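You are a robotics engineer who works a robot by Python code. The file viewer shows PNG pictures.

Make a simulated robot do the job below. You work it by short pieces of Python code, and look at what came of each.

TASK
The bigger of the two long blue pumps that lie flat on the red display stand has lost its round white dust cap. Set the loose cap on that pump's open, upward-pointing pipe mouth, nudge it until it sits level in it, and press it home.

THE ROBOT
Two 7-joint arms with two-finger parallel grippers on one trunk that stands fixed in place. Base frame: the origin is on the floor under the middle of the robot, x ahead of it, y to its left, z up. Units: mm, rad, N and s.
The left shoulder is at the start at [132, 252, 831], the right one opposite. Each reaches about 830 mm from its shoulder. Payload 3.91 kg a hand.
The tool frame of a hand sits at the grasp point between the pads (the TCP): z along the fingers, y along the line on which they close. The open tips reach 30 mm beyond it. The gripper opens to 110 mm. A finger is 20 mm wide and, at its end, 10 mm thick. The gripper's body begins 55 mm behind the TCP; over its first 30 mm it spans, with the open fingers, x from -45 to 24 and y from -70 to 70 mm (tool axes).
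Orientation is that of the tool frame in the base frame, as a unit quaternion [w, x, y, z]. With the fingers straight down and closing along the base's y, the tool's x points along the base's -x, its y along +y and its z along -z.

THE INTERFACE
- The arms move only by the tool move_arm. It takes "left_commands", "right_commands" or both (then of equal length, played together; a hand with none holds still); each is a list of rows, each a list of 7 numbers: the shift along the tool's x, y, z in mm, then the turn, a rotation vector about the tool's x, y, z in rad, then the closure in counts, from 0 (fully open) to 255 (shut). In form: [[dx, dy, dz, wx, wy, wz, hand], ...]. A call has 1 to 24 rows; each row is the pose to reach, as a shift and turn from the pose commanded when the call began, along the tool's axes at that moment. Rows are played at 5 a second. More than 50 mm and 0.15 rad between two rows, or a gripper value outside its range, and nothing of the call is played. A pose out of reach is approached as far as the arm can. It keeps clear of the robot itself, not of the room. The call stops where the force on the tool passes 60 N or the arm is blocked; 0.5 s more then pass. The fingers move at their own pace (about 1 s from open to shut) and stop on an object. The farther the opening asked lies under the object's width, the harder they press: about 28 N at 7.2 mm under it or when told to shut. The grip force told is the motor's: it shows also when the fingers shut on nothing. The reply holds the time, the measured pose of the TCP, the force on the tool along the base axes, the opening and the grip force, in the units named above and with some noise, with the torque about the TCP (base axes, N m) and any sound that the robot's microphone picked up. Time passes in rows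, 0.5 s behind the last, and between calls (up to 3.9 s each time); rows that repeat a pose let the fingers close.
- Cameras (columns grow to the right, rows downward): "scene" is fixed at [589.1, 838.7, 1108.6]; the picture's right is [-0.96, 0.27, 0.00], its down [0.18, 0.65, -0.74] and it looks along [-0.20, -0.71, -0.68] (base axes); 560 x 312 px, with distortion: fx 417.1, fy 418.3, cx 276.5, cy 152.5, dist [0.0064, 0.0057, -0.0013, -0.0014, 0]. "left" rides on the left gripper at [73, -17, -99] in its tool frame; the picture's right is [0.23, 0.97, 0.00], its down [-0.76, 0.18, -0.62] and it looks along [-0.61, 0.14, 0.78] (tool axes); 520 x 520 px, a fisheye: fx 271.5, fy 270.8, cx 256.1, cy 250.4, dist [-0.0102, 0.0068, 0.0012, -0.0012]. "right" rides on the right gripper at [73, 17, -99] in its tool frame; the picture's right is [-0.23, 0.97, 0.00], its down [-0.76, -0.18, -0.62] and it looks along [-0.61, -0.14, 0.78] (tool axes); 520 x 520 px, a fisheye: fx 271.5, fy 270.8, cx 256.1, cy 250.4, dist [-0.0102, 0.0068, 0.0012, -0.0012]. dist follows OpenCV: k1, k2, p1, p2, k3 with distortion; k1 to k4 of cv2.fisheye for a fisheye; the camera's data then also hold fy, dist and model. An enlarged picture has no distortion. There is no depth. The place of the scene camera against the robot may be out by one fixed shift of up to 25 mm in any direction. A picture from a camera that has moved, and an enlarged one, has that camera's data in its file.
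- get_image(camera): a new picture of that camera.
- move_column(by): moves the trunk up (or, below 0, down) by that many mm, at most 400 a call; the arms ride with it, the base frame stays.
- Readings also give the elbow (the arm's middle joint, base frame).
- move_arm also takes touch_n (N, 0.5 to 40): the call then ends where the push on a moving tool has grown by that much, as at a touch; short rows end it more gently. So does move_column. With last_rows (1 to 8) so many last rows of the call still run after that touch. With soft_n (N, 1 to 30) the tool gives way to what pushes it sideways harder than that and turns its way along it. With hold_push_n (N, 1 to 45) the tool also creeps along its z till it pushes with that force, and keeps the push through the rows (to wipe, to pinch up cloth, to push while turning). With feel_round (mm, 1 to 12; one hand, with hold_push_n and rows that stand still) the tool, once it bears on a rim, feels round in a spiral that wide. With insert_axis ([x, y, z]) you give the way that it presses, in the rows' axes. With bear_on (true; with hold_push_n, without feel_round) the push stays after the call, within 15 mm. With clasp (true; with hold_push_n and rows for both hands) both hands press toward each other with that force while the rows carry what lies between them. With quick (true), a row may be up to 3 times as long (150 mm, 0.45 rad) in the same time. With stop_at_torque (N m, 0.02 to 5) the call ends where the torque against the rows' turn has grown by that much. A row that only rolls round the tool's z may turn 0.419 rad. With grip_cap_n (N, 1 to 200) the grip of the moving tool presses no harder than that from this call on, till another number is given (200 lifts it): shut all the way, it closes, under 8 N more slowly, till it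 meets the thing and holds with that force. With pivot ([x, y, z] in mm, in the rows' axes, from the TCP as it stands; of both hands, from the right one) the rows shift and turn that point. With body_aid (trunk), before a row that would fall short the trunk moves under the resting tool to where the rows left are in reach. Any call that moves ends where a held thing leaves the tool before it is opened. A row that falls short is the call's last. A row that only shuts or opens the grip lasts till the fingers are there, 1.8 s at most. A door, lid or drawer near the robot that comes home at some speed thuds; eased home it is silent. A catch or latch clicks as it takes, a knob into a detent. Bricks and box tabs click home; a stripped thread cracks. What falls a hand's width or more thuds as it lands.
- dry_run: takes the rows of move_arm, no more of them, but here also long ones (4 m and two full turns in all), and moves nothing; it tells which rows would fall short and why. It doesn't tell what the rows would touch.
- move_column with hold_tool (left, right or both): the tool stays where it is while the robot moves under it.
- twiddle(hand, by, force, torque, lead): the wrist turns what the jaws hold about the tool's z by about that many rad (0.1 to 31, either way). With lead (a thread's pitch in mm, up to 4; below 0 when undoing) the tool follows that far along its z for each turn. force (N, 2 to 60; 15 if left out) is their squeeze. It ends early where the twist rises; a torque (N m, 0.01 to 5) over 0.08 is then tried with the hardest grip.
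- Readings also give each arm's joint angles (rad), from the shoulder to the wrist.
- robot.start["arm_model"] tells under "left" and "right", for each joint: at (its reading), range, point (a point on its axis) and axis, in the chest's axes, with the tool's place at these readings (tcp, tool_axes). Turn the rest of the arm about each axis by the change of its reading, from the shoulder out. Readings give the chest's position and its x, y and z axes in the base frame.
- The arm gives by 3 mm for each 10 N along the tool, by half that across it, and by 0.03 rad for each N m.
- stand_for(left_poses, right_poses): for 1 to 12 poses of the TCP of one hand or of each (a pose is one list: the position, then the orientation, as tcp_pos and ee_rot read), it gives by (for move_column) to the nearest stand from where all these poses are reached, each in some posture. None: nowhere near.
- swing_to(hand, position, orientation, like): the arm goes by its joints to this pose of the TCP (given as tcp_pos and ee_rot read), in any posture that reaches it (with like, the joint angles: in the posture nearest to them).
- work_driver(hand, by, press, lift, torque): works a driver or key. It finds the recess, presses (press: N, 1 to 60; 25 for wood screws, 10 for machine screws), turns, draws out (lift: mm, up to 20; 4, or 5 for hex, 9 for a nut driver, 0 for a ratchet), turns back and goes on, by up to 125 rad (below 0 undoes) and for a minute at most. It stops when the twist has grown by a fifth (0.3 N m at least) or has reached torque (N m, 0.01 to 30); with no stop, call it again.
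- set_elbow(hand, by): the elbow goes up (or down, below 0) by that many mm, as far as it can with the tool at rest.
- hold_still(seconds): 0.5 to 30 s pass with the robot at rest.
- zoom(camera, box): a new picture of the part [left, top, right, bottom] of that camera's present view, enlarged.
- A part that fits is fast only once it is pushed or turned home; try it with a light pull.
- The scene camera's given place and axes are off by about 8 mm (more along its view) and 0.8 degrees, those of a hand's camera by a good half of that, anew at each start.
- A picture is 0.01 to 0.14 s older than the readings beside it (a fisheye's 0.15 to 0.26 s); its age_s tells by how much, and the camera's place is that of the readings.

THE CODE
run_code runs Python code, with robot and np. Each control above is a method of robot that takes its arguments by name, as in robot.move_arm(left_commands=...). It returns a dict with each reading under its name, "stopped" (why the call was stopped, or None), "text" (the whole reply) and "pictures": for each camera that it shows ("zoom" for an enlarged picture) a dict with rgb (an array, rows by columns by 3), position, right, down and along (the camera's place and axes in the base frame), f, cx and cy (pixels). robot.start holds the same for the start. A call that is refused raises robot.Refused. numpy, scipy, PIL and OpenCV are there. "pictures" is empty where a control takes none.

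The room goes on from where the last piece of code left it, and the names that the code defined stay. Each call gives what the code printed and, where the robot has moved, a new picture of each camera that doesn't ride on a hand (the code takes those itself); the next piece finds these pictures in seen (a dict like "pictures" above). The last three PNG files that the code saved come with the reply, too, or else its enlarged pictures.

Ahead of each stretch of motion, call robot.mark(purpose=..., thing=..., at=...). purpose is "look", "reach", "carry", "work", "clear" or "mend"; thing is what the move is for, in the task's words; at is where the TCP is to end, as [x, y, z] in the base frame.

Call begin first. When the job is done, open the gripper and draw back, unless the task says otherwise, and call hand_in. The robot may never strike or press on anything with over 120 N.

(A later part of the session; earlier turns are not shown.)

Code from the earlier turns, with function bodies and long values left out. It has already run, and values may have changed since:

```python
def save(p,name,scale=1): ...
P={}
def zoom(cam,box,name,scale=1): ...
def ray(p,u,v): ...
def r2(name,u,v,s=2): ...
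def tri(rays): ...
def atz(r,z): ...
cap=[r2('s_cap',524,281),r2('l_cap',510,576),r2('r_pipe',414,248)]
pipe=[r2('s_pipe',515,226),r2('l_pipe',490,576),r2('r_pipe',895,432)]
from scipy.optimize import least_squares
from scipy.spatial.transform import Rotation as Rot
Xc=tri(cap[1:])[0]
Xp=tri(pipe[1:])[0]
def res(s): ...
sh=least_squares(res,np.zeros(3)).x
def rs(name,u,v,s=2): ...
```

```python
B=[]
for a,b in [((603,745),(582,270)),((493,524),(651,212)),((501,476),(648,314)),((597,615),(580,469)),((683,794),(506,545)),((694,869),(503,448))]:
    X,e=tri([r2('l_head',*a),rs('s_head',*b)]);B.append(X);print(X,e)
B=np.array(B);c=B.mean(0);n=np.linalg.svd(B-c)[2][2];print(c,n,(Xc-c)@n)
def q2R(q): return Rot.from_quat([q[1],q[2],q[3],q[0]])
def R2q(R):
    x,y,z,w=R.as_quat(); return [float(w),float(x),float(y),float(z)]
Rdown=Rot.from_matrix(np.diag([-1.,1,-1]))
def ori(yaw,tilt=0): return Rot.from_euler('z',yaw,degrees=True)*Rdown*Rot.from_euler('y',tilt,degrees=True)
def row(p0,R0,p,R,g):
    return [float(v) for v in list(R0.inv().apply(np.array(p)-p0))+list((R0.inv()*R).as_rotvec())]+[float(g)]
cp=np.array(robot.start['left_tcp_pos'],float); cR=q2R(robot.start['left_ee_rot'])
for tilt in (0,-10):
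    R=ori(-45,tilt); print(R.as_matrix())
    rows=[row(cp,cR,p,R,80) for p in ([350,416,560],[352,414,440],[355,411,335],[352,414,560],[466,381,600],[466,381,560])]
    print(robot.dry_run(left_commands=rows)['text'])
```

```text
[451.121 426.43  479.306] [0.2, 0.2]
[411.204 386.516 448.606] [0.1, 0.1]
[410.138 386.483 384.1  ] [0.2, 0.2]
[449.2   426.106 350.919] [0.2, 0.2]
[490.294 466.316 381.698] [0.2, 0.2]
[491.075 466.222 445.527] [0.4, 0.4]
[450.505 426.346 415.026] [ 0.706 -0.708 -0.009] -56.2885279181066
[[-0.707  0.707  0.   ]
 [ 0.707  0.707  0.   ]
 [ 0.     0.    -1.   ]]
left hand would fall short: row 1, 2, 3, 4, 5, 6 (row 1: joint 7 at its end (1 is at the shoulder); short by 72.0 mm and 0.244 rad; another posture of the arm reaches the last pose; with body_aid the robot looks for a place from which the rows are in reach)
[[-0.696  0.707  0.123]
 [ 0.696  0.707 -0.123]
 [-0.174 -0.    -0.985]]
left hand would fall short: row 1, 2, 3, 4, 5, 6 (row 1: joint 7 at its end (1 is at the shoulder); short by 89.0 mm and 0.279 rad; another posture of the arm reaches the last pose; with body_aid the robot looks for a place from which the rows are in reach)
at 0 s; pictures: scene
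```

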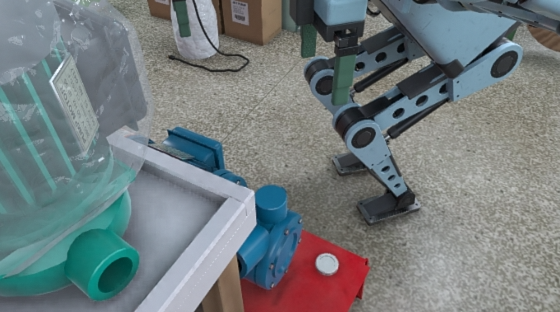

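```python
AM=robot.start['arm_model']['left']
Cp=np.array(robot.start['chest position']);CA=np.array(robot.start['chest axes']).T
def fk(q,Cp=Cp,CA=CA):
    pts=np.array(AM['point']+[AM['tcp']],float);ax=np.array(AM['axis'],float);T=np.array(AM['tool_axes'],float)
    for i in range(7):
        R=Rot.from_rotvec(ax[i]/np.linalg.norm(ax[i])*(q[i]-AM['at'][i]))
        pts[i+1:]=R.apply(pts[i+1:]-pts[i])+pts[i]
        if i<6: ax[i+1:]=R.apply(ax[i+1:])
        T=R.apply(T)
    return pts@CA.T+Cp,(T@CA.T).T
q0=np.array(robot.start['left_joint angles'])
print(fk(q0))
lo,hi=np.array(AM['range']).T
def ik(p,R,q,w=0.5):
    def f(x):
        pts,T=fk(x)
        return np.concatenate([pts[-1]-p,200*(Rot.from_matrix(T)*R.inv()).as_rotvec(),w*(x-q)])
    s=least_squares(f,np.clip(q,lo+.051,hi-.051),bounds=(lo+.05,hi-.05));return s.x,np.linalg.norm(s.fun[:6])
for yaw in (-45,-35,-25,-15):
  for tilt in (0,-10):
    R=ori(yaw,tilt);q=q0
    print('yaw',yaw,'tilt',tilt)
    pl=([350,416,560],[352,414,440],[355,411,335],[352,414,560],[466,381,600],[466,381,560])
    for p in (pl[0],pl[2],pl[5]):
        q,e=ik(np.array(p),R,q);print('  ',q,round(e,1),fk(q)[0][3])
    print('  ',robot.dry_run(left_commands=[row(cp,cR,p,R,80) for p in pl])['text'])
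```

```text
(array([[132.644, 181.602, 831.096],
       [132.63 , 251.602, 831.096],
       [131.157, 349.417, 851.098],
       [154.749, 575.464, 910.239],
       [243.278, 535.324, 943.809],
       [397.786, 402.216, 989.162],
       [397.828, 402.201, 934.149],
       [397.853, 402.165, 799.092]]), array([[-1.   , -0.002,  0.001],
       [-0.002,  1.   , -0.   ],
       [-0.001, -0.   , -1.   ]]))
yaw -45 tilt 0
   [ 0.282  2.516 -0.46   2.421 -1.695  0.252 -2.952] 1.3 [ 281.881  457.327 1047.975]
   [-0.738  2.17   0.25   1.946 -2.417  0.448 -2.422] 0.0 [327.727 522.152 811.773]
   [ 0.062  2.254  0.142  2.175 -1.571  0.747 -2.952] 16.5 [295.769 506.95  971.871]
   left hand would fall short: row 1, 2, 3, 4, 5, 6 (row 1: joint 7 at its end (1 is at the shoulder); short by 72.0 mm and 0.244 rad; another posture of the arm reaches the last pose; with body_aid the robot looks for a place from which the rows are in reach)
yaw -45 tilt -10
   [-1.102  1.421  1.463  2.463 -1.971  1.188 -2.952] 45.7 [112.407 585.1   834.25 ]
   [-1.102  1.824  0.78   1.946 -2.377  0.482 -2.82 ] 0.0 [224.722 568.497 778.819]
   [ 0.146  2.433 -0.129  2.214 -1.571  0.292 -2.952] 14.4 [ 305.227  471.181 1014.482]
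   left hand would fall short: row 1, 2, 3, 4, 5, 6 (row 1: joint 7 at its end (1 is at the shoulder); short by 89.0 mm and 0.279 rad; another posture of the arm reaches the last pose; with body_aid the robot looks for a place from which the rows are in reach)
yaw -35 tilt 0
   [-1.102  1.426  1.525  2.442 -1.85   1.328 -2.952] 11.5 [114.598 585.211 835.502]
   [-1.102  1.894  0.823  1.946 -2.256  0.698 -2.683] 0.0 [246.664 560.174 772.66 ]
   [-0.269  1.879  0.7    2.117 -1.635  1.175 -2.952] 0.1 [247.551 562.864 870.396]
   every row is in reach
yaw -35 tilt -10
   [-1.102  1.346  1.476  2.463 -1.914  1.134 -2.952] 20.7 [ 88.625 582.625 842.397]
   [-1.102  1.827  0.771  1.961 -2.47   0.502 -2.558] 0.0 [225.391 568.233 778.402]
   [ 0.129  1.953  0.187  2.178 -1.633  0.82  -2.952] 0.0 [234.651 558.251 915.915]
   every row is in reach
yaw -25 tilt 0
   [-0.038  1.248  0.628  2.416 -1.878  1.591 -2.952] 0.0 [ 84.152 572.812 752.895]
   [ 0.568  1.149 -0.527  1.946 -2.309  1.113 -2.952] 0.0 [125.985 549.132 679.204]
   [ 1.153  1.145 -0.418  2.117 -1.921  1.76  -2.899] 0.0 [211.867 549.627 702.49 ]
   every row is in reach
yaw -25 tilt -10
   [-0.831  1.269  1.26   2.459 -1.875  1.169 -2.952] 0.1 [ 60.599 577.818 825.05 ]
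   [-1.102  1.833  0.763  1.975 -2.548  0.531 -2.309] 0.0 [226.946 567.658 777.721]
   [-0.637  1.695  1.123  2.195 -1.794  1.154 -2.794] 0.0 [201.614 578.513 828.485]
   every row is in reach
yaw -15 tilt 0
   [ 0.152  1.139  0.513  2.416 -1.921  1.722 -2.822] 0.0 [ 79.353 559.956 713.958]
   [ 0.409  0.948 -0.224  1.946 -2.386  1.278 -2.952] 0.0 [ 87.033 518.04  634.697]
   [ 1.047  0.99  -0.22   2.117 -2.024  1.921 -2.796] 0.0 [209.941 526.241 657.218]
   every row is in reach
yaw -15 tilt -10
   [ 0.051  0.992  0.648  2.463 -1.996  1.623 -2.935] 2.6 [ 38.857 540.031 690.889]
   [ 0.254  0.952 -0.129  1.988 -2.44   1.055 -2.952] 0.0 [ 59.334 520.464 646.751]
   [ 0.876  1.094 -0.123  2.209 -2.035  1.671 -2.778] 0.0 [176.784 545.68  678.758]
   every row is in reach
at 0 s; pictures: scene
```

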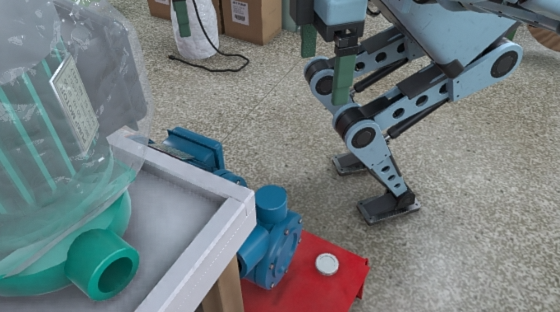

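```python
zoom('left',[100,155,180,235],'l_f1',2)
zoom('left',[315,200,395,280],'l_f2',2)
def path(p0,R0,p1,R1,g0,g1,n):
    rows=[];rv=(R0.inv()*R1).as_rotvec()
    for i in range(1,n+1):
        t=i/n;s=(1-np.cos(np.pi*t))/2
        rows.append(row(p0,R0,p0+(np.array(p1)-p0)*s,R0*Rot.from_rotvec(rv*s),g0+(g1-g0)*s))
    return rows
Rg=ori(-28,-8);zt=Rg.apply([0,0,1])
grasp=np.array([354.7,411.7,306])-30*zt
pre=grasp-70*zt;print(grasp,pre)
rows=path(cp,cR,pre,Rg,0,78,16)
print(robot.dry_run(left_commands=rows+[row(cp,cR,grasp,Rg,78)])['text'])
r=robot.get_image(camera='left');print(r['text'])
```

```text
l_f1 {'position': array([324.2, 386.2, 899.3]), 'right': array([-0.227,  0.974, -0.001]), 'down': array([0.762, 0.178, 0.623]), 'along': array([ 0.607,  0.141, -0.782]), 'f': 1313.6, 'cx': 898.9, 'cy': 573.5, 'age_s': 0.232} (520, 520, 3)
l_f2 {'position': array([324.2, 386.2, 899.3]), 'right': array([-0.227,  0.974, -0.001]), 'down': array([0.762, 0.178, 0.623]), 'along': array([ 0.607,  0.141, -0.782]), 'f': 1486.1, 'cx': -328.2, 'cy': 324.5, 'age_s': 0.232} (520, 520, 3)
[351.014 413.66  335.708] [342.412 418.234 405.027]
every row is in reach
taken
at 0 s; pictures: scene, l_f1.png, l_f2.png
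```

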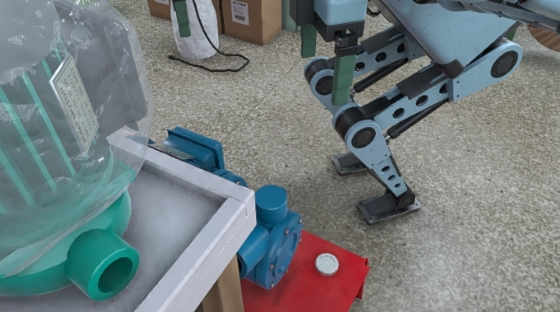

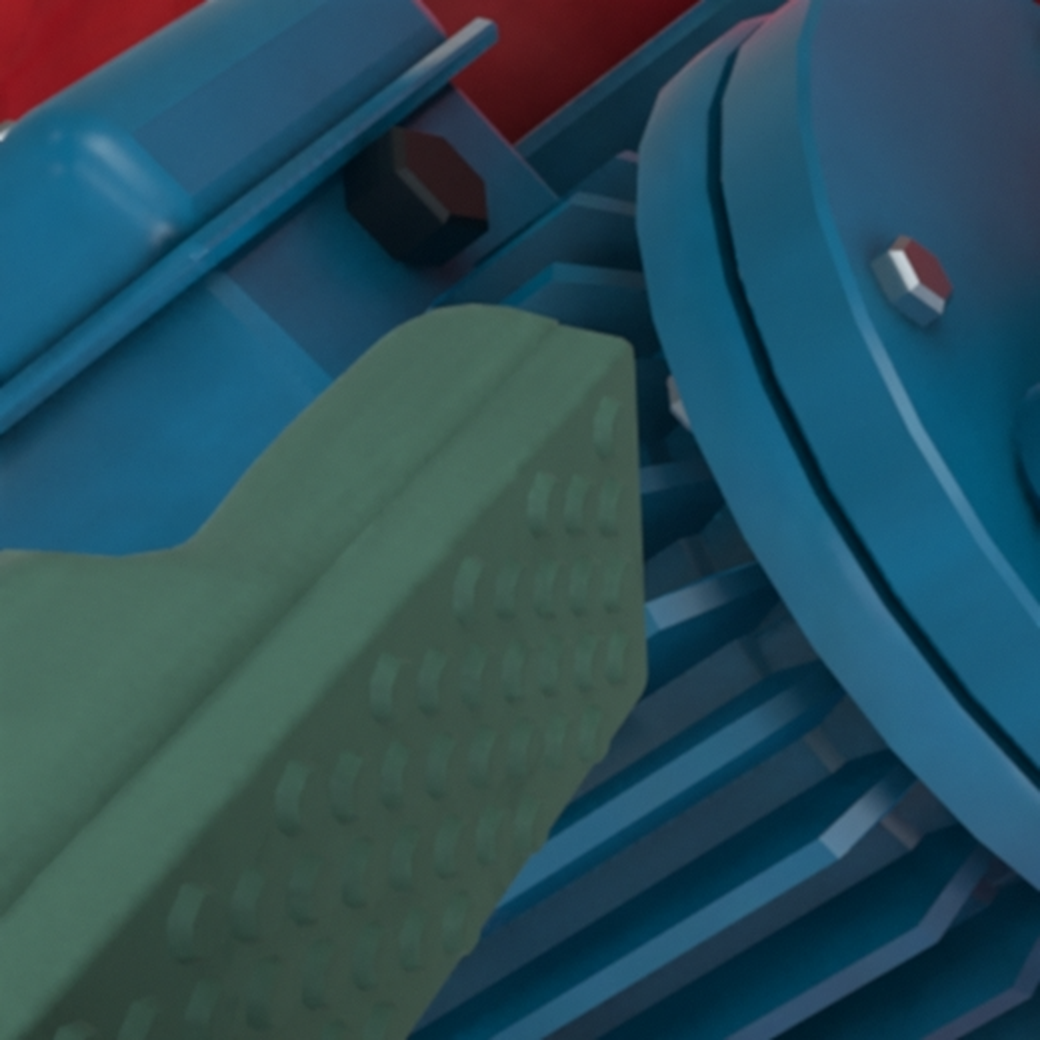

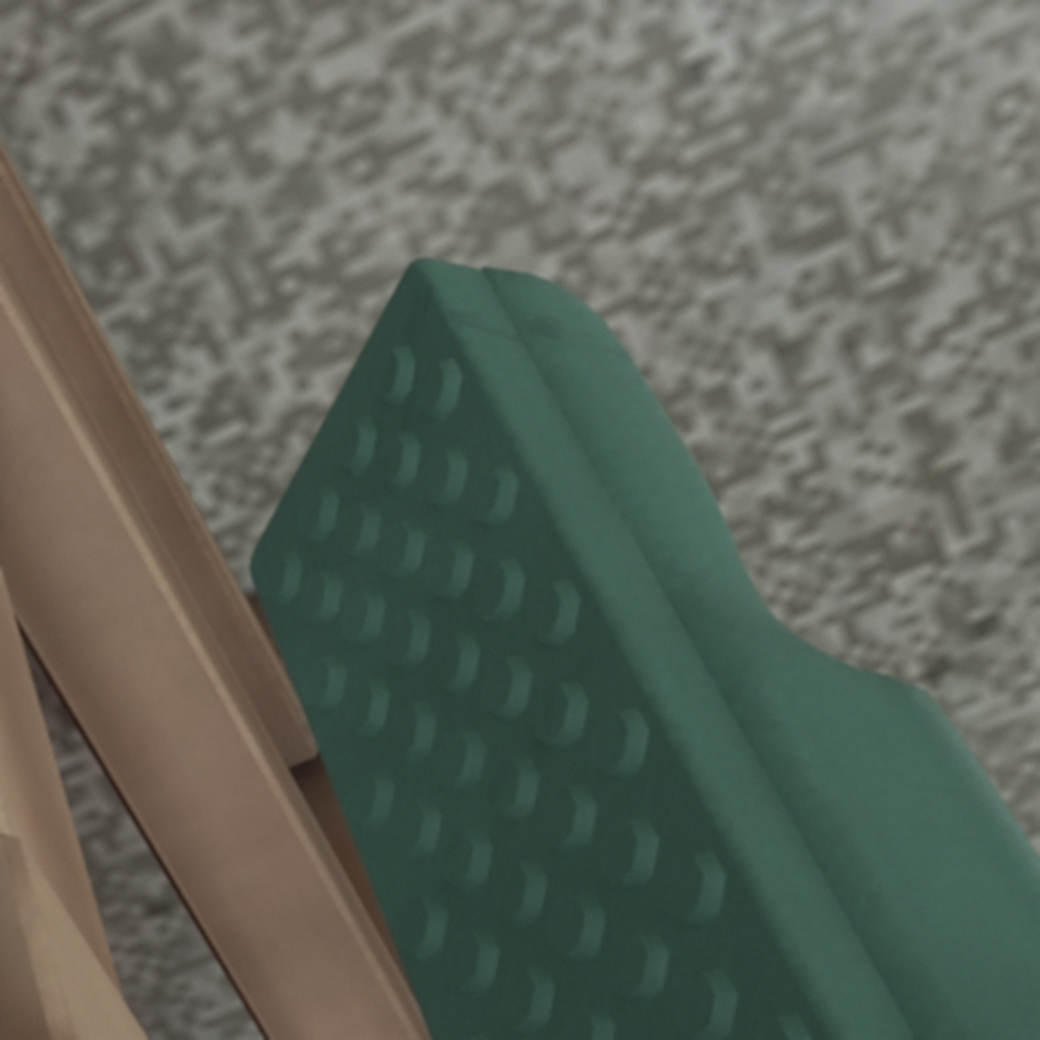

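```python
def proj(p,X,s=2):
    d=np.atleast_2d(X)-p['position'];z=d@p['along']
    u=d@p['right']/z*p['f']+p['cx'];v=d@p['down']/z*p['f']+p['cy']
    return np.stack([(u+.5)*s-.5,(v+.5)*s-.5],-1)
p_start,R_start=cp.copy(),cR
print(proj(P['l_f1'],cp+cR.apply([[10,-55,30],[-10,-55,30]])),proj(P['l_f2'],cp+cR.apply([[10,55,30],[-10,55,30]])))
def show(r):
    print({k:r[k] for k in r if k.startswith('left') or k in('stopped','t','chest position')})
robot.mark(purpose='reach',thing='white dust cap',at=[float(v) for v in grasp])
r=robot.move_arm(left_commands=rows);print(r['text'])
cp,cR=pre.copy(),Rg;r_pre=r
r=robot.get_image(camera='left');P['left1']=r['pictures']['left'];save(P['left1'],'left1.png',2)
```

```text
[[783.926 372.04 ]
 [787.33  708.584]] [[436.849 247.538]
 [272.26  556.504]]
t: 3.6
left_tcp_pos: [343.4, 419.2, 403.3]
left_ee_rot: [0.067, 0.241, 0.968, -0.016]
left_force: [-0.3, -0.2, 0.4]
left_torque: [0.01, 0.0, -0.03]
left_opening: 78.1
left_gripper_force: 0.0
left_joint angles: [0.044, 1.433, -0.082, 2.171, -2.255, 0.86, -2.852]
left_elbow: [121.7, 578.0, 772.8]
right_tcp_pos: [555.6, 25.1, 726.8]
right_ee_rot: [0.0, 0.0, 1.0, 0.001]
right_force: [0.1, 0.2, 0.1]
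right_torque: [-0.02, -0.01, -0.02]
right_opening: 109.9
right_gripper_force: 0.2
right_joint angles: [2.407, 0.12, -1.375, 1.475, -1.538, 1.777, -1.778]
right_elbow: [462.1, -261.3, 854.4]
left joints allow a turn about the tool's z of: [1.222, -6.283]
trunk travel left (down, up): [-101.0, 413.0]
chest position: [118.6, -0.3, 844.2]
chest axes: [[0.7084, 0.0, -0.7059], [0.0, 1.0, -0.0001], [0.7059, 0.0, 0.7084]]
at 4 s; pictures: scene, left1.png
```

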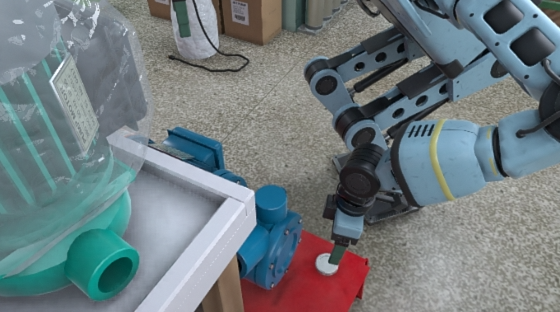

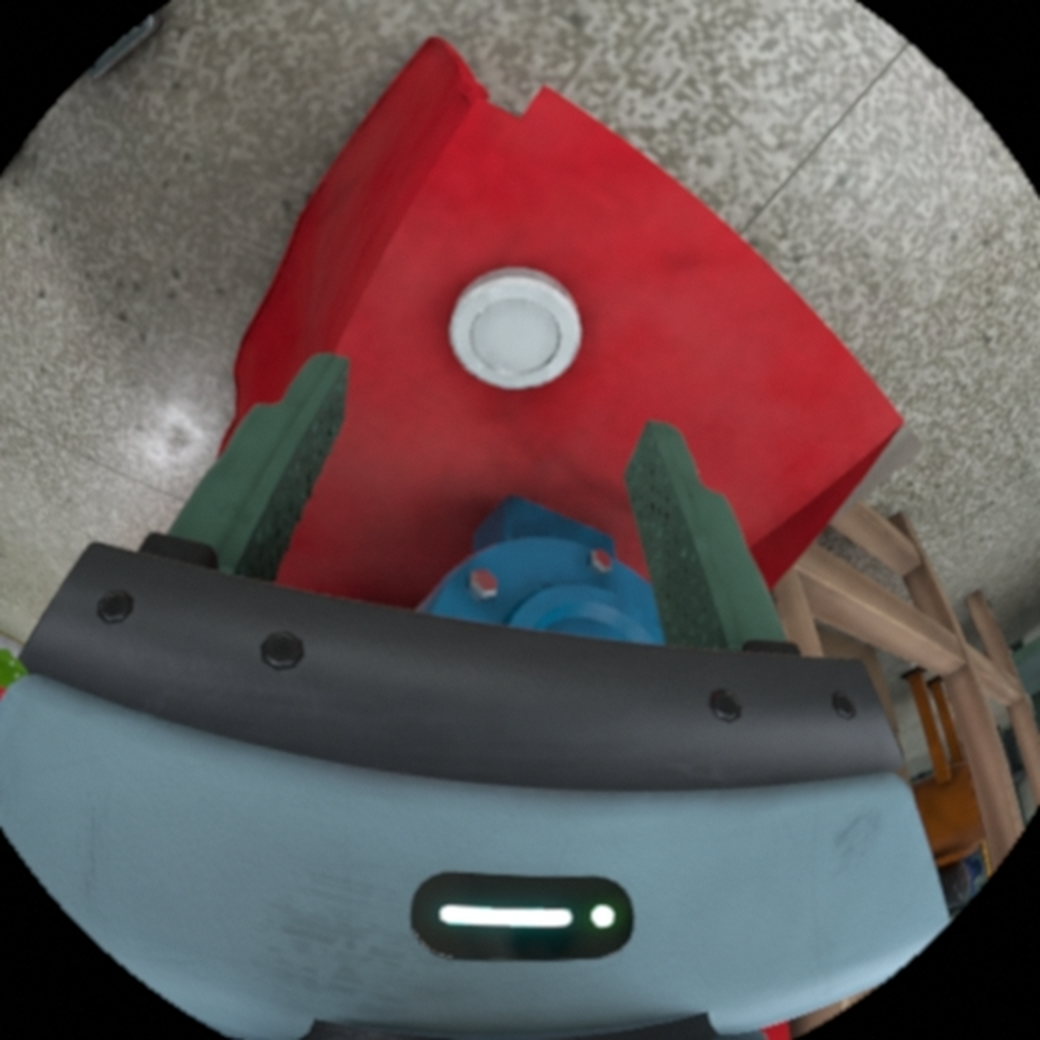

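```python
zoom('left',[150,110,350,270],'l1_a',2)
zoom('left',[213,120,303,210],'l1_cap',2)
zoom('scene',[285,200,385,285],'s1_a',2)
```

```text
l1_a {'position': array([258.7, 443.3, 492.8]), 'right': array([ 0.258,  0.966, -0.03 ]), 'down': array([ 0.673, -0.157,  0.723]), 'along': array([ 0.693, -0.207, -0.69 ]), 'f': 605.5, 'cx': 277.5, 'cy': 420.8, 'age_s': 0.219} (520, 520, 3)
l1_cap {'position': array([258.7, 443.3, 492.8]), 'right': array([ 0.258,  0.966, -0.03 ]), 'down': array([ 0.673, -0.157,  0.723]), 'along': array([ 0.693, -0.207, -0.69 ]), 'f': 1369.9, 'cx': 249.0, 'cy': 725.7, 'age_s': 0.219} (520, 520, 3)
s1_a {'position': array([ 589.1,  838.7, 1108.6]), 'right': array([-0.962,  0.274,  0.   ]), 'down': array([ 0.185,  0.651, -0.737]), 'along': array([-0.201, -0.708, -0.676]), 'f': 1532.6, 'cx': 64.6, 'cy': -174.1, 'age_s': 0.113} (312, 560, 3)
at 4 s; pictures: l1_a.png, l1_cap.png, s1_a.png
```

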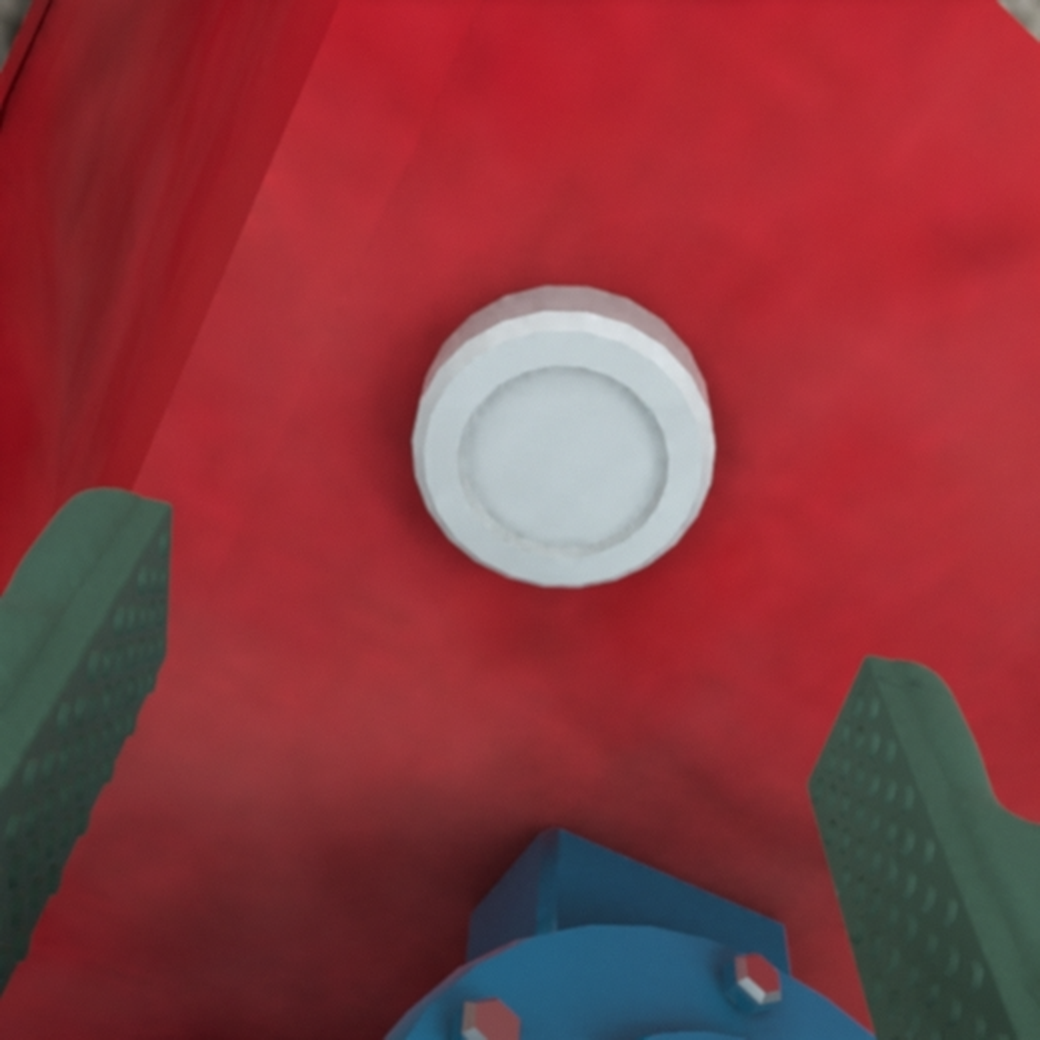

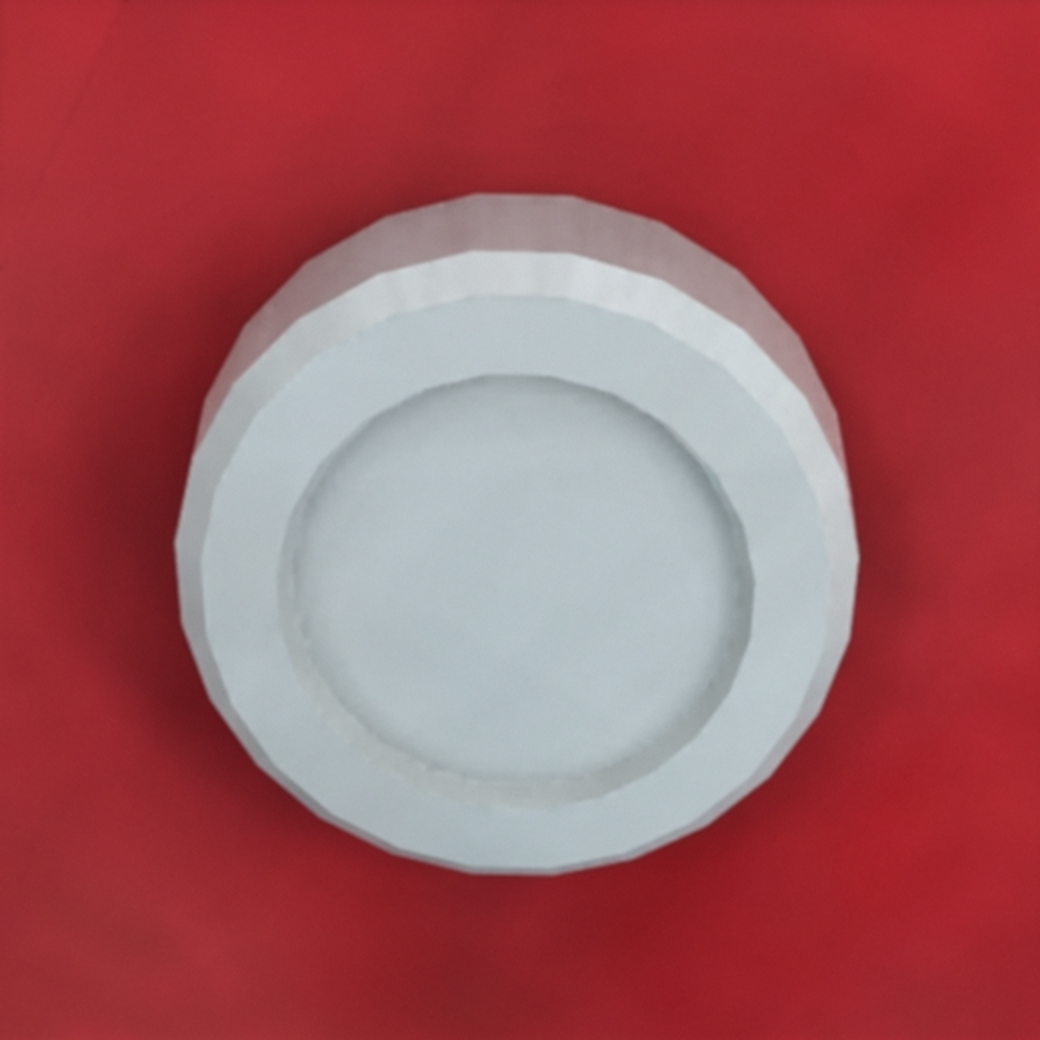

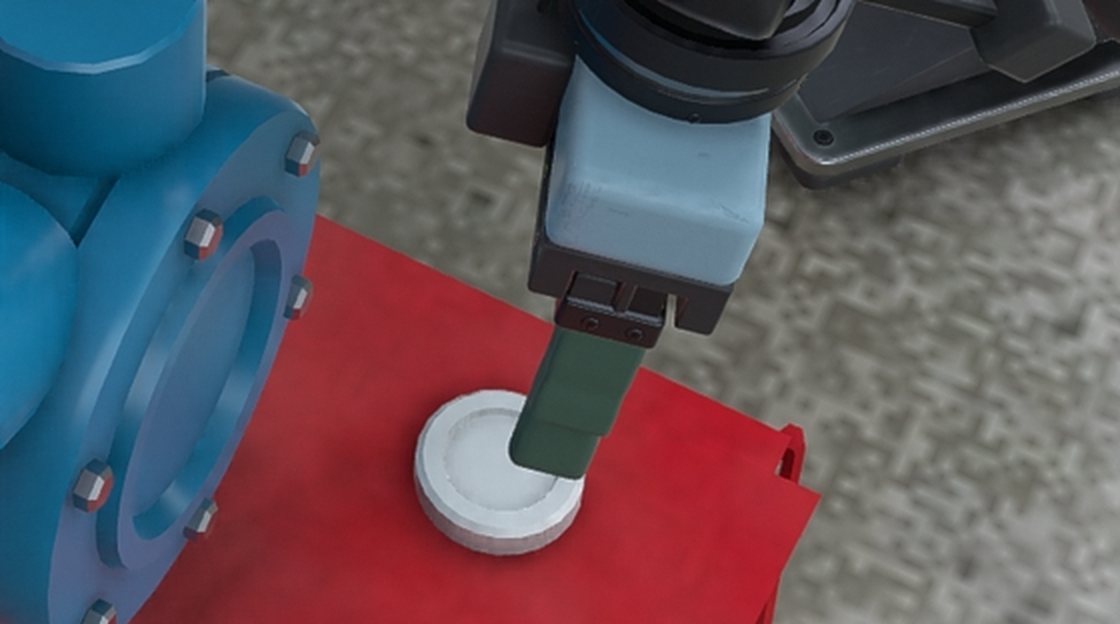

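```python
zoom('left',[225,200,345,320],'l1_b',2)
zoom('left',[225,20,305,80],'l1_c',2)
zoom('right',[412,0,446,18],'r1_a',2)
```

```text
l1_b {'position': array([258.7, 443.3, 492.8]), 'right': array([ 0.258,  0.966, -0.03 ]), 'down': array([ 0.673, -0.157,  0.723]), 'along': array([ 0.693, -0.207, -0.69 ]), 'f': 1108.5, 'cx': 131.9, 'cy': 216.8, 'age_s': 0.219} (520, 520, 3)
l1_c {'position': array([258.7, 443.3, 492.8]), 'right': array([ 0.258,  0.966, -0.03 ]), 'down': array([ 0.673, -0.157,  0.723]), 'along': array([ 0.693, -0.207, -0.69 ]), 'f': 1193.7, 'cx': 205.2, 'cy': 1392.4, 'age_s': 0.219} (520, 520, 3)
r1_a {'position': array([483.9,  42.1, 824.2]), 'right': array([ 0.227,  0.974, -0.002]), 'down': array([ 0.762, -0.177,  0.622]), 'along': array([ 0.606, -0.143, -0.783]), 'f': 431.3, 'cx': -405.0, 'cy': 924.6, 'age_s': 0.229} (520, 520, 3)
at 4 s; pictures: l1_b.png, l1_c.png, r1_a.png
```

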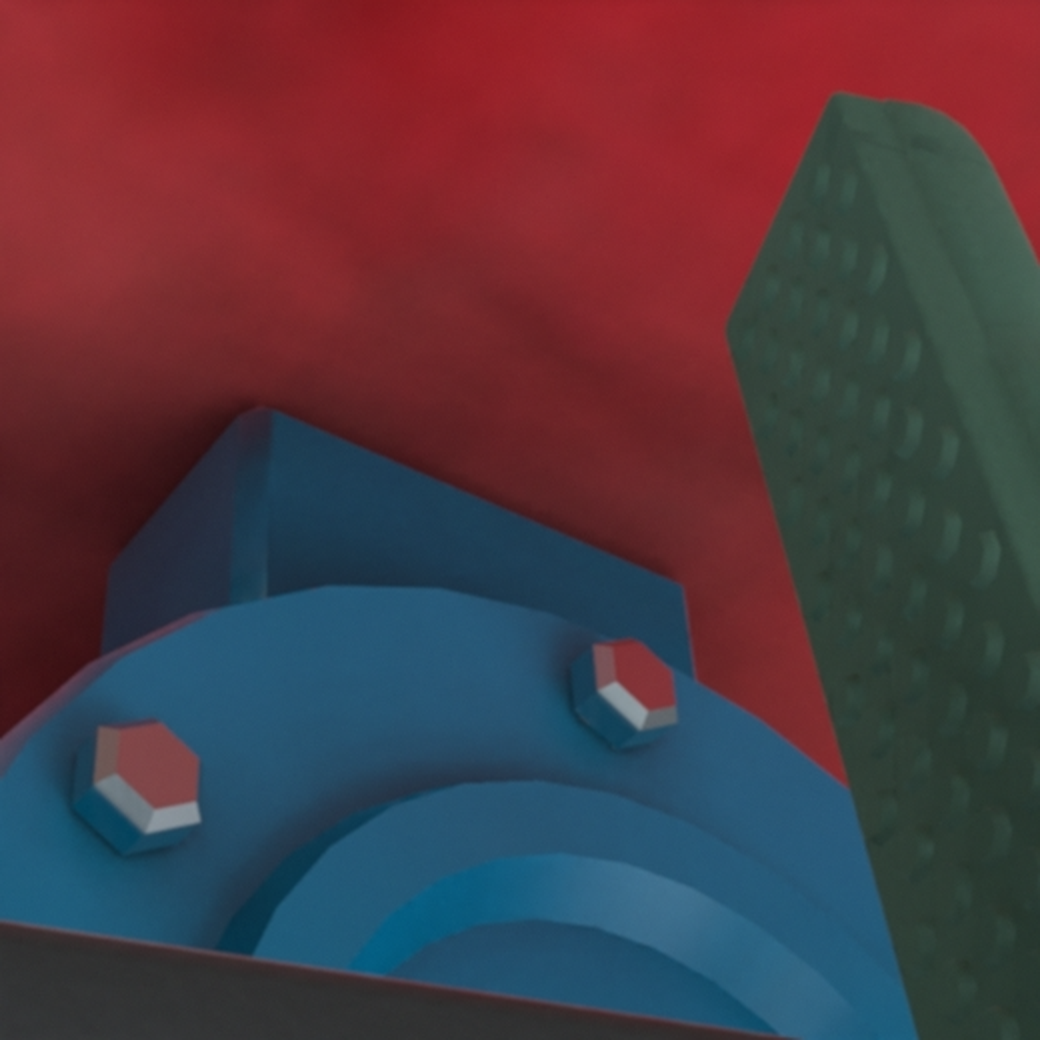

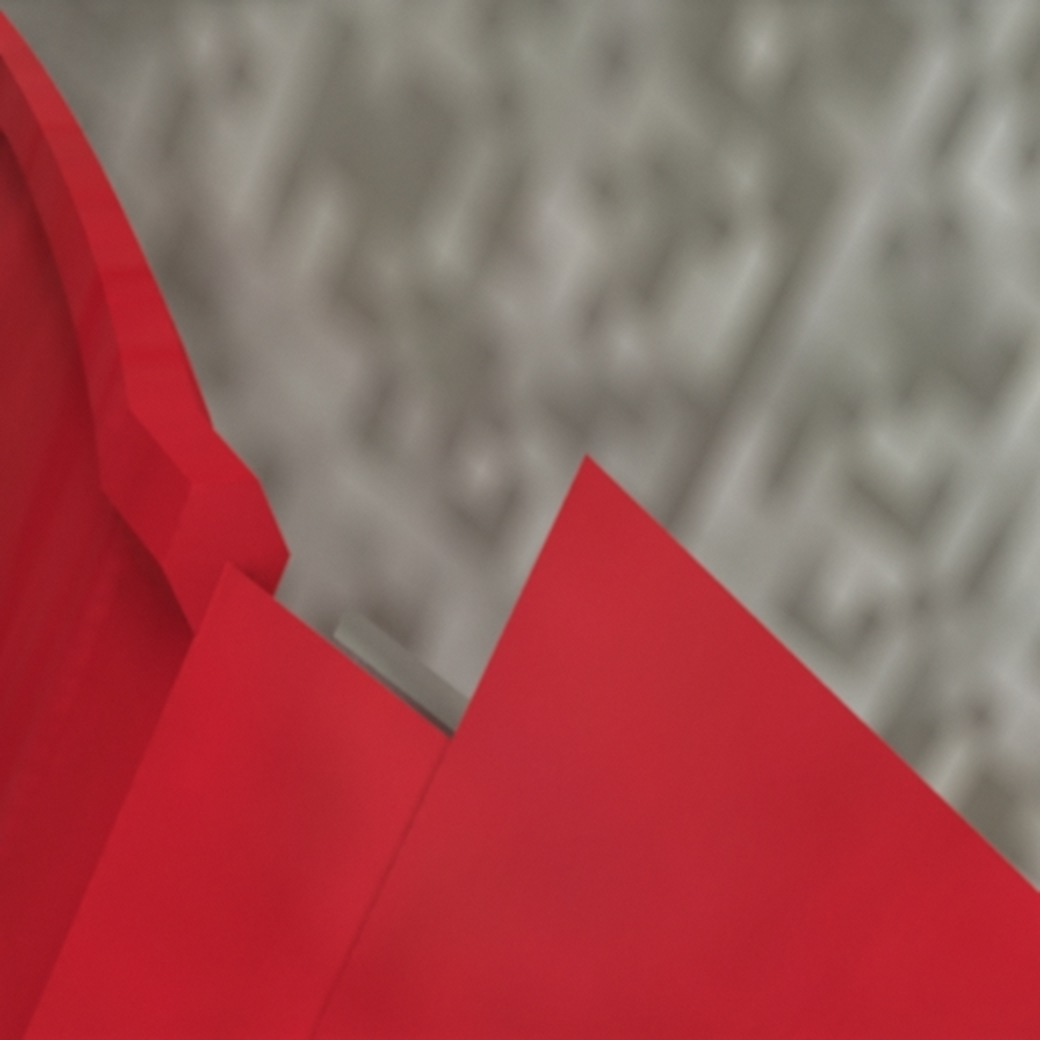

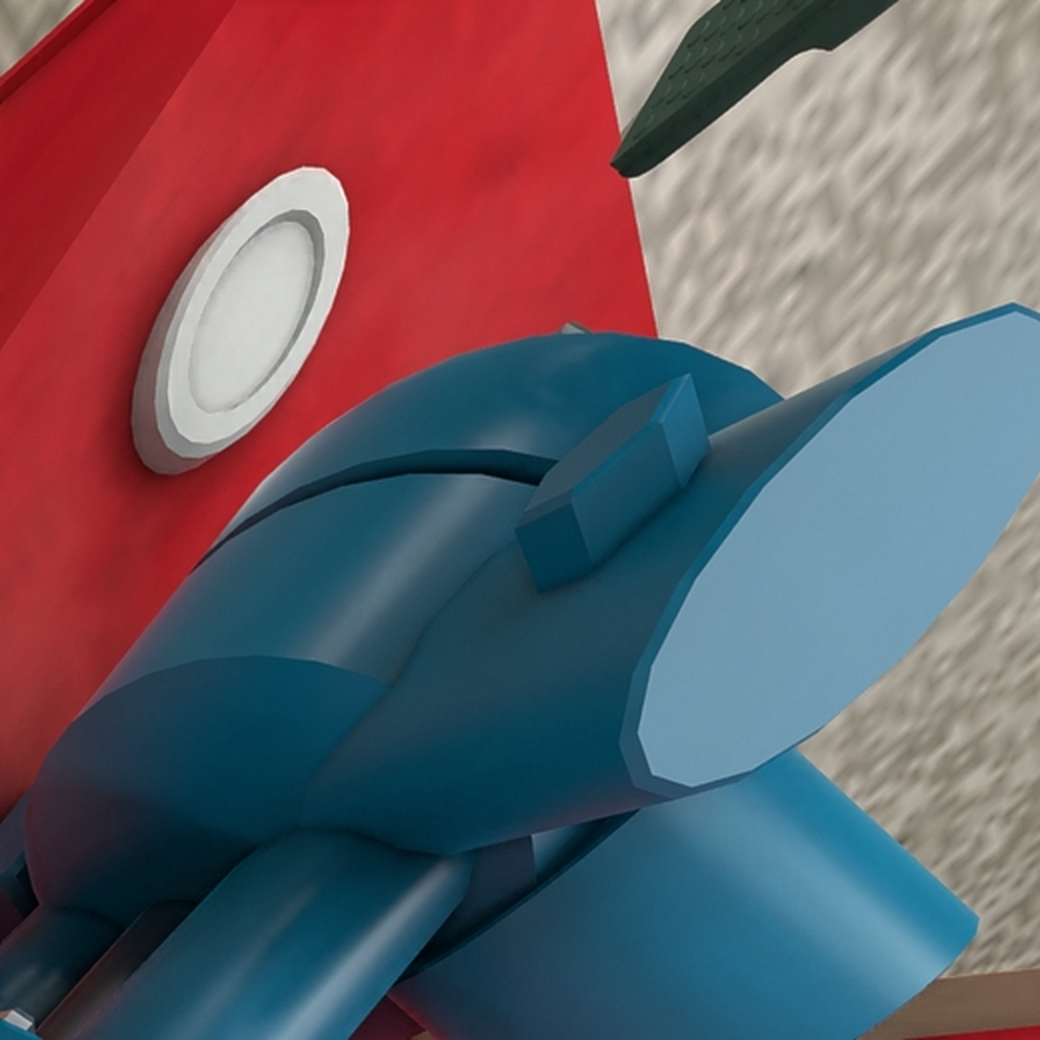

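```python
a_=np.arcsin(0.2273);sp,cpi=0.6226,0.7825
Mr=np.array([np.sin(a_),np.cos(a_),0]);rad=np.array([np.cos(a_),-np.sin(a_),0])
Ma=-rad*sp+np.array([0,0,cpi]);Md=np.cross(Ma,Mr)
MR=Rot.from_matrix(np.stack([Mr,Md,Ma],1));Mp=np.array([73.04,-17.05,-99.2])
def camR(p): return Rot.from_matrix(np.stack([p['right'],p['down'],p['along']],1))
def toolpose(name):
    p=P[name];R=camR(p)*MR.inv();return p['position']-R.apply(Mp),R
print(toolpose('l_f1')[0],toolpose('l1_a')[0],R2q(toolpose('l1_a')[1]),cp,R2q(cR))
def cray(name,u,v,cal):
    p=P[name];o,d=r2(name,u,v);R=camR(p);c=cal[name[0]]
    return o+R.apply(c[:3]),(R*Rot.from_rotvec(c[3:]/1000)*R.inv()).apply(d)
W={'N1':[('l_cap',817,15),('l1_c',587,454),('s_cap',1068,342)],
 'N2':[('l_cap',741,73),('l1_c',453,738),('s_cap',990,307)],
 'bA':[('l_head',603,745),('s_head',582,270)],'bB':[('l_head',493,524),('s_head',651,212)],
 'bC':[('l_head',501,476),('s_head',648,314),('l1_b',142,782)],'bD':[('l_head',597,615),('s_head',580,469),('l1_b',629,690)],
 'bE':[('l_head',683,794),('s_head',506,545)],'bF':[('l_head',694,869),('s_head',503,448)]}
T=[('l_f1',634,340,'l_f1',10,-55),('l_f1',649,685,'l_f1',-10,-55),('l_f2',414,256,'l_f1',10,55),('l_f2',249,562,'l_f1',-10,55),
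('l1_a',173,503,'l1_a',10,-39),('l1_a',166,655,'l1_a',-10,-39),('l1_b',833,92,'l1_a',10,39),('l1_b',725,330,'l1_a',-10,39),
('s_grip',419,320,'l_f1',10,-55),('s_grip',347,330,'l_f1',-10,-55),('r1_a',610,163,'l1_a',-10,39)]
C={'in':[('l1_cap',515,373),('l1_cap',755,585),('l1_cap',277,580),('l1_cap',515,806),('l1_cap',670,425),('l1_cap',360,422),('l_cap',510,467),('l_cap',599,575),('l_cap',505,690),('l_cap',421,575),('s_cap2',530,116),('s_cap2',707,270),('s_cap2',550,409),('s_cap2',377,250),('r_cap2',300,211),('r_cap2',211,415),('r_cap2',324,255),('r_cap2',187,372)],
'out':[('l1_cap',174,543),('l1_cap',859,560),('l1_cap',473,251),('l1_cap',572,254),('l1_cap',473,874),('l1_cap',555,875),('l1_cap',742,329),('l1_cap',295,320),('s_cap2',533,484),('s_cap2',597,483),('s_cap2',466,472),('s_cap2',657,467),('s_cap2',779,293),('s_cap2',540,65)],
'bot':[('l1_cap',476,193),('l1_cap',573,196),('l1_cap',384,216),('l1_cap',663,223),('s_cap2',527,533),('s_cap2',590,531),('s_cap2',650,515),('s_cap2',405,493)],
'pipe':[('l_pipe',484,377),('l_pipe',556,394),('l_pipe',411,386),('l_pipe',288,570),('l_pipe',500,776),('l_pipe',695,597),('l_pipe',683,665),('s_pipe',523,351),('s_pipe',460,346),('s_pipe',585,337),('s_pipe',676,207),('s_pipe',503,102),('s_pipe',354,240),('r_cap2',688,787),('r_cap2',649,777),('r_cap2',635,738),('r_cap2',1012,314),('r_cap2',650,669),('r_cap2',826,726),('r_cap2',853,399)]}
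def unpack(x):
    return {'l':x[0:6],'r':x[6:12],'s':x[12:18]},x[18:20],x[20:27],x[27:31],dict(zip(W,x[31:].reshape(-1,3)))
def pres(X,r,s0,sa):
    o,d=r;D=np.linalg.norm(X-o);return np.cross(X-o,d)/np.hypot(s0,sa*D)
def f(x,v=False):
    cal,fg,cp_,pp,Wp=unpack(x);out=[]
    out+=[cal['l']/[3,3,4,6,6,6],cal['r']/[3,3,4,6,6,6],cal['s']/[15,15,18,10,10,10],fg/[.7,.5]]
    for k in W:
        for ob in W[k]:
            e=pres(Wp[k],cray(*ob,cal),0.6 if k[0]=='b' else .2,6e-4);out.append(e)
            if v:print(k,ob,np.linalg.norm(e).round(1))
    for n,u,v_,tn,x_,y_ in T:
        p,R=toolpose(tn);e=pres(p+R.apply([x_,y_+np.sign(y_)*fg[0],30+fg[1]]),cray(n,u,v_,cal),.3,8e-4);out.append(e)
        if v:print(n,np.linalg.norm(e).round(1))
    cir={'in':(cp_[:3],cp_[3]),'out':(cp_[:3]-[0,0,cp_[5]],cp_[4]),'bot':(cp_[:3]-[0,0,cp_[6]],cp_[4]),'pipe':(pp[:3],pp[3])}
    for k in C:
        c,rr=cir[k];es=[]
        for ob in C[k]:
            r=cray(*ob,cal);es.append((np.linalg.norm(atz(r,c[2])-c)-rr)/np.hypot(.2,8e-4*np.linalg.norm(c-r[0])))
        out.append(es)
        if v:print(k,np.round(es,1))
    return np.concatenate(out)
x0=np.concatenate([np.zeros(20),Xc,[17,24.5,2,11],Xp,[28]]+[tri([r2(*o) for o in W[k]])[0] for k in W])
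s=least_squares(f,x0);xs=s.x;f(xs,True)
cal,fg,capm,pipem,Wp=unpack(xs);sd=np.sqrt(np.diag(np.linalg.inv(s.jac.T@s.jac)))
print(cal,fg,capm,pipem,Wp);print(sd[:31])
```

```text
[397.285 403.196 800.124] [342.819 418.066 404.747] [0.06781414111637556, 0.24120223883151903, 0.9679681227027039, -0.016138019665203285] [342.412 418.234 405.027] [0.06768440835400856, 0.2413325860209389, 0.9679321346536809, -0.016875618358527248]
N1 ('l_cap', 817, 15) 0.8
N1 ('l1_c', 587, 454) 0.6
N1 ('s_cap', 1068, 342) 0.3
N2 ('l_cap', 741, 73) 0.8
N2 ('l1_c', 453, 738) 0.4
N2 ('s_cap', 990, 307) 0.3
bA ('l_head', 603, 745) 0.0
bA ('s_head', 582, 270) 0.0
bB ('l_head', 493, 524) 0.3
bB ('s_head', 651, 212) 0.4
bC ('l_head', 501, 476) 0.2
bC ('s_head', 648, 314) 0.1
bC ('l1_b', 142, 782) 0.1
bD ('l_head', 597, 615) 1.0
bD ('s_head', 580, 469) 0.9
bD ('l1_b', 629, 690) 0.3
bE ('l_head', 683, 794) 0.4
bE ('s_head', 506, 545) 0.4
bF ('l_head', 694, 869) 0.1
bF ('s_head', 503, 448) 0.1
l_f1 0.6
l_f1 0.7
l_f2 1.0
l_f2 1.1
l1_a 0.5
l1_a 1.4
l1_b 1.2
l1_b 0.4
s_grip 0.4
s_grip 0.4
r1_a 0.7
in [-0.3  0.3  0.3 -0.2  0.1  0.3  0.1 -0.3 -0.  -1.4  0.4  0.1 -0.  -0.6
 -0.4  0.6  0.5 -0. ]
out [ 0.4 -0.1 -0.2 -0.3  0.1 -0.2 -0.2  0.2  0.1  0.2  0.4  0.2 -0.   0.2]
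bot [-0.  -0.2  0.2 -0.2  0.1  0.1  0.2  0.2]
pipe [ 0.1 -0.9  1.   0.4  0.4 -0.2  1.2  0.   0.2 -0.2 -0.2 -0.3 -1.4 -0.9
  0.3  0.4 -0.3 -0.1 -0.2 -0.1]
{'l': array([ 4.476, -0.729,  5.04 , -6.744,  1.829, -3.709]), 'r': array([ 0.335,  4.111, -0.98 , -2.46 , -3.01 ,  1.205]), 's': array([ 4.679, 30.158, -4.857, -6.482, -6.405,  8.034])} [ 1.038 -0.04 ] [359.79  416.573 309.31   17.063  24.637   1.673  10.863] [472.692 387.951 528.238  28.167] {'N1': array([271.485, 448.433, 299.386]), 'N2': array([281.5  , 438.113, 299.084]), 'bA': array([455.724, 432.171, 474.869]), 'bB': array([416.193, 392.067, 442.953]), 'bC': array([415.653, 391.921, 378.35 ]), 'bD': array([454.787, 431.671, 346.157]), 'bE': array([495.433, 472.092, 378.24 ]), 'bF': array([495.692, 471.993, 442.148])}
[0.287 0.367 0.879 0.848 1.866 1.774 2.146 1.33  2.182 2.952 4.818 3.608
 2.826 3.62  2.872 4.624 3.955 3.097 0.279 0.49  0.408 0.223 0.8   0.108
 0.136 0.326 0.46  0.409 0.349 0.894 0.135]
at 4 s; pictures: none, as the robot has not moved
```

```python
def cnt(mm): return 255*(1-mm/110)
def brief(r):
    print('\n'.join(l for l in r['text'].split('\n') if not l.startswith(('right','chest','trunk'))))
grasp=np.array([359.6,416.6,302.6])-30*zt
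robot.mark(purpose='reach',thing='white dust cap',at=[float(v) for v in grasp])
rows=path(cp,cR,grasp,Rg,78,cnt(66),7)
rows.append(rows[-1][:6]+[cnt(40)])
r=robot.move_arm(left_commands=rows);brief(r)
cp=grasp.copy();G=cnt(40)
zoom('left',[165,125,325,285],'l2_a',2)
zoom('scene',[285,210,385,295],'s2_a',2)
zoom('right',[412,0,446,18],'r2_a',2)
print(cp,toolpose('l2_a')[0])
```

```text
t: 5.9
left_tcp_pos: [356.7, 418.4, 332.5]
left_ee_rot: [0.067, 0.242, 0.968, -0.015]
left_force: [0.4, 1.2, 0.2]
left_torque: [0.02, -0.01, 0.01]
left_opening: 47.6
left_gripper_force: 21.3
left_joint angles: [0.494, 1.23, -0.534, 1.944, -2.32, 0.866, -2.976]
left_elbow: [120.3, 560.7, 703.8]
left joints allow a turn about the tool's z of: [0.0, -6.283]
l2_a {'position': array([272.8, 445.1, 420.9]), 'right': array([ 0.26 ,  0.965, -0.029]), 'down': array([ 0.673, -0.16 ,  0.722]), 'along': array([ 0.692, -0.208, -0.691]), 'f': 788.3, 'cx': 298.3, 'cy': 413.2, 'age_s': 0.221} (520, 520, 3)
s2_a {'position': array([ 589.1,  838.7, 1108.6]), 'right': array([-0.962,  0.274,  0.   ]), 'down': array([ 0.185,  0.651, -0.737]), 'along': array([-0.201, -0.708, -0.676]), 'f': 1532.6, 'cx': 64.6, 'cy': -210.9, 'age_s': 0.115} (312, 560, 3)
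r2_a {'position': array([483.8,  42. , 824.5]), 'right': array([ 0.227,  0.974, -0.001]), 'down': array([ 0.762, -0.177,  0.622]), 'along': array([ 0.606, -0.142, -0.783]), 'f': 431.3, 'cx': -405.0, 'cy': 924.6, 'age_s': 0.231} (520, 520, 3)
[355.914 418.56  332.308] [356.784 419.773 332.745]
at 6 s; pictures: scene, l2_a.png, s2_a.png, r2_a.png
```

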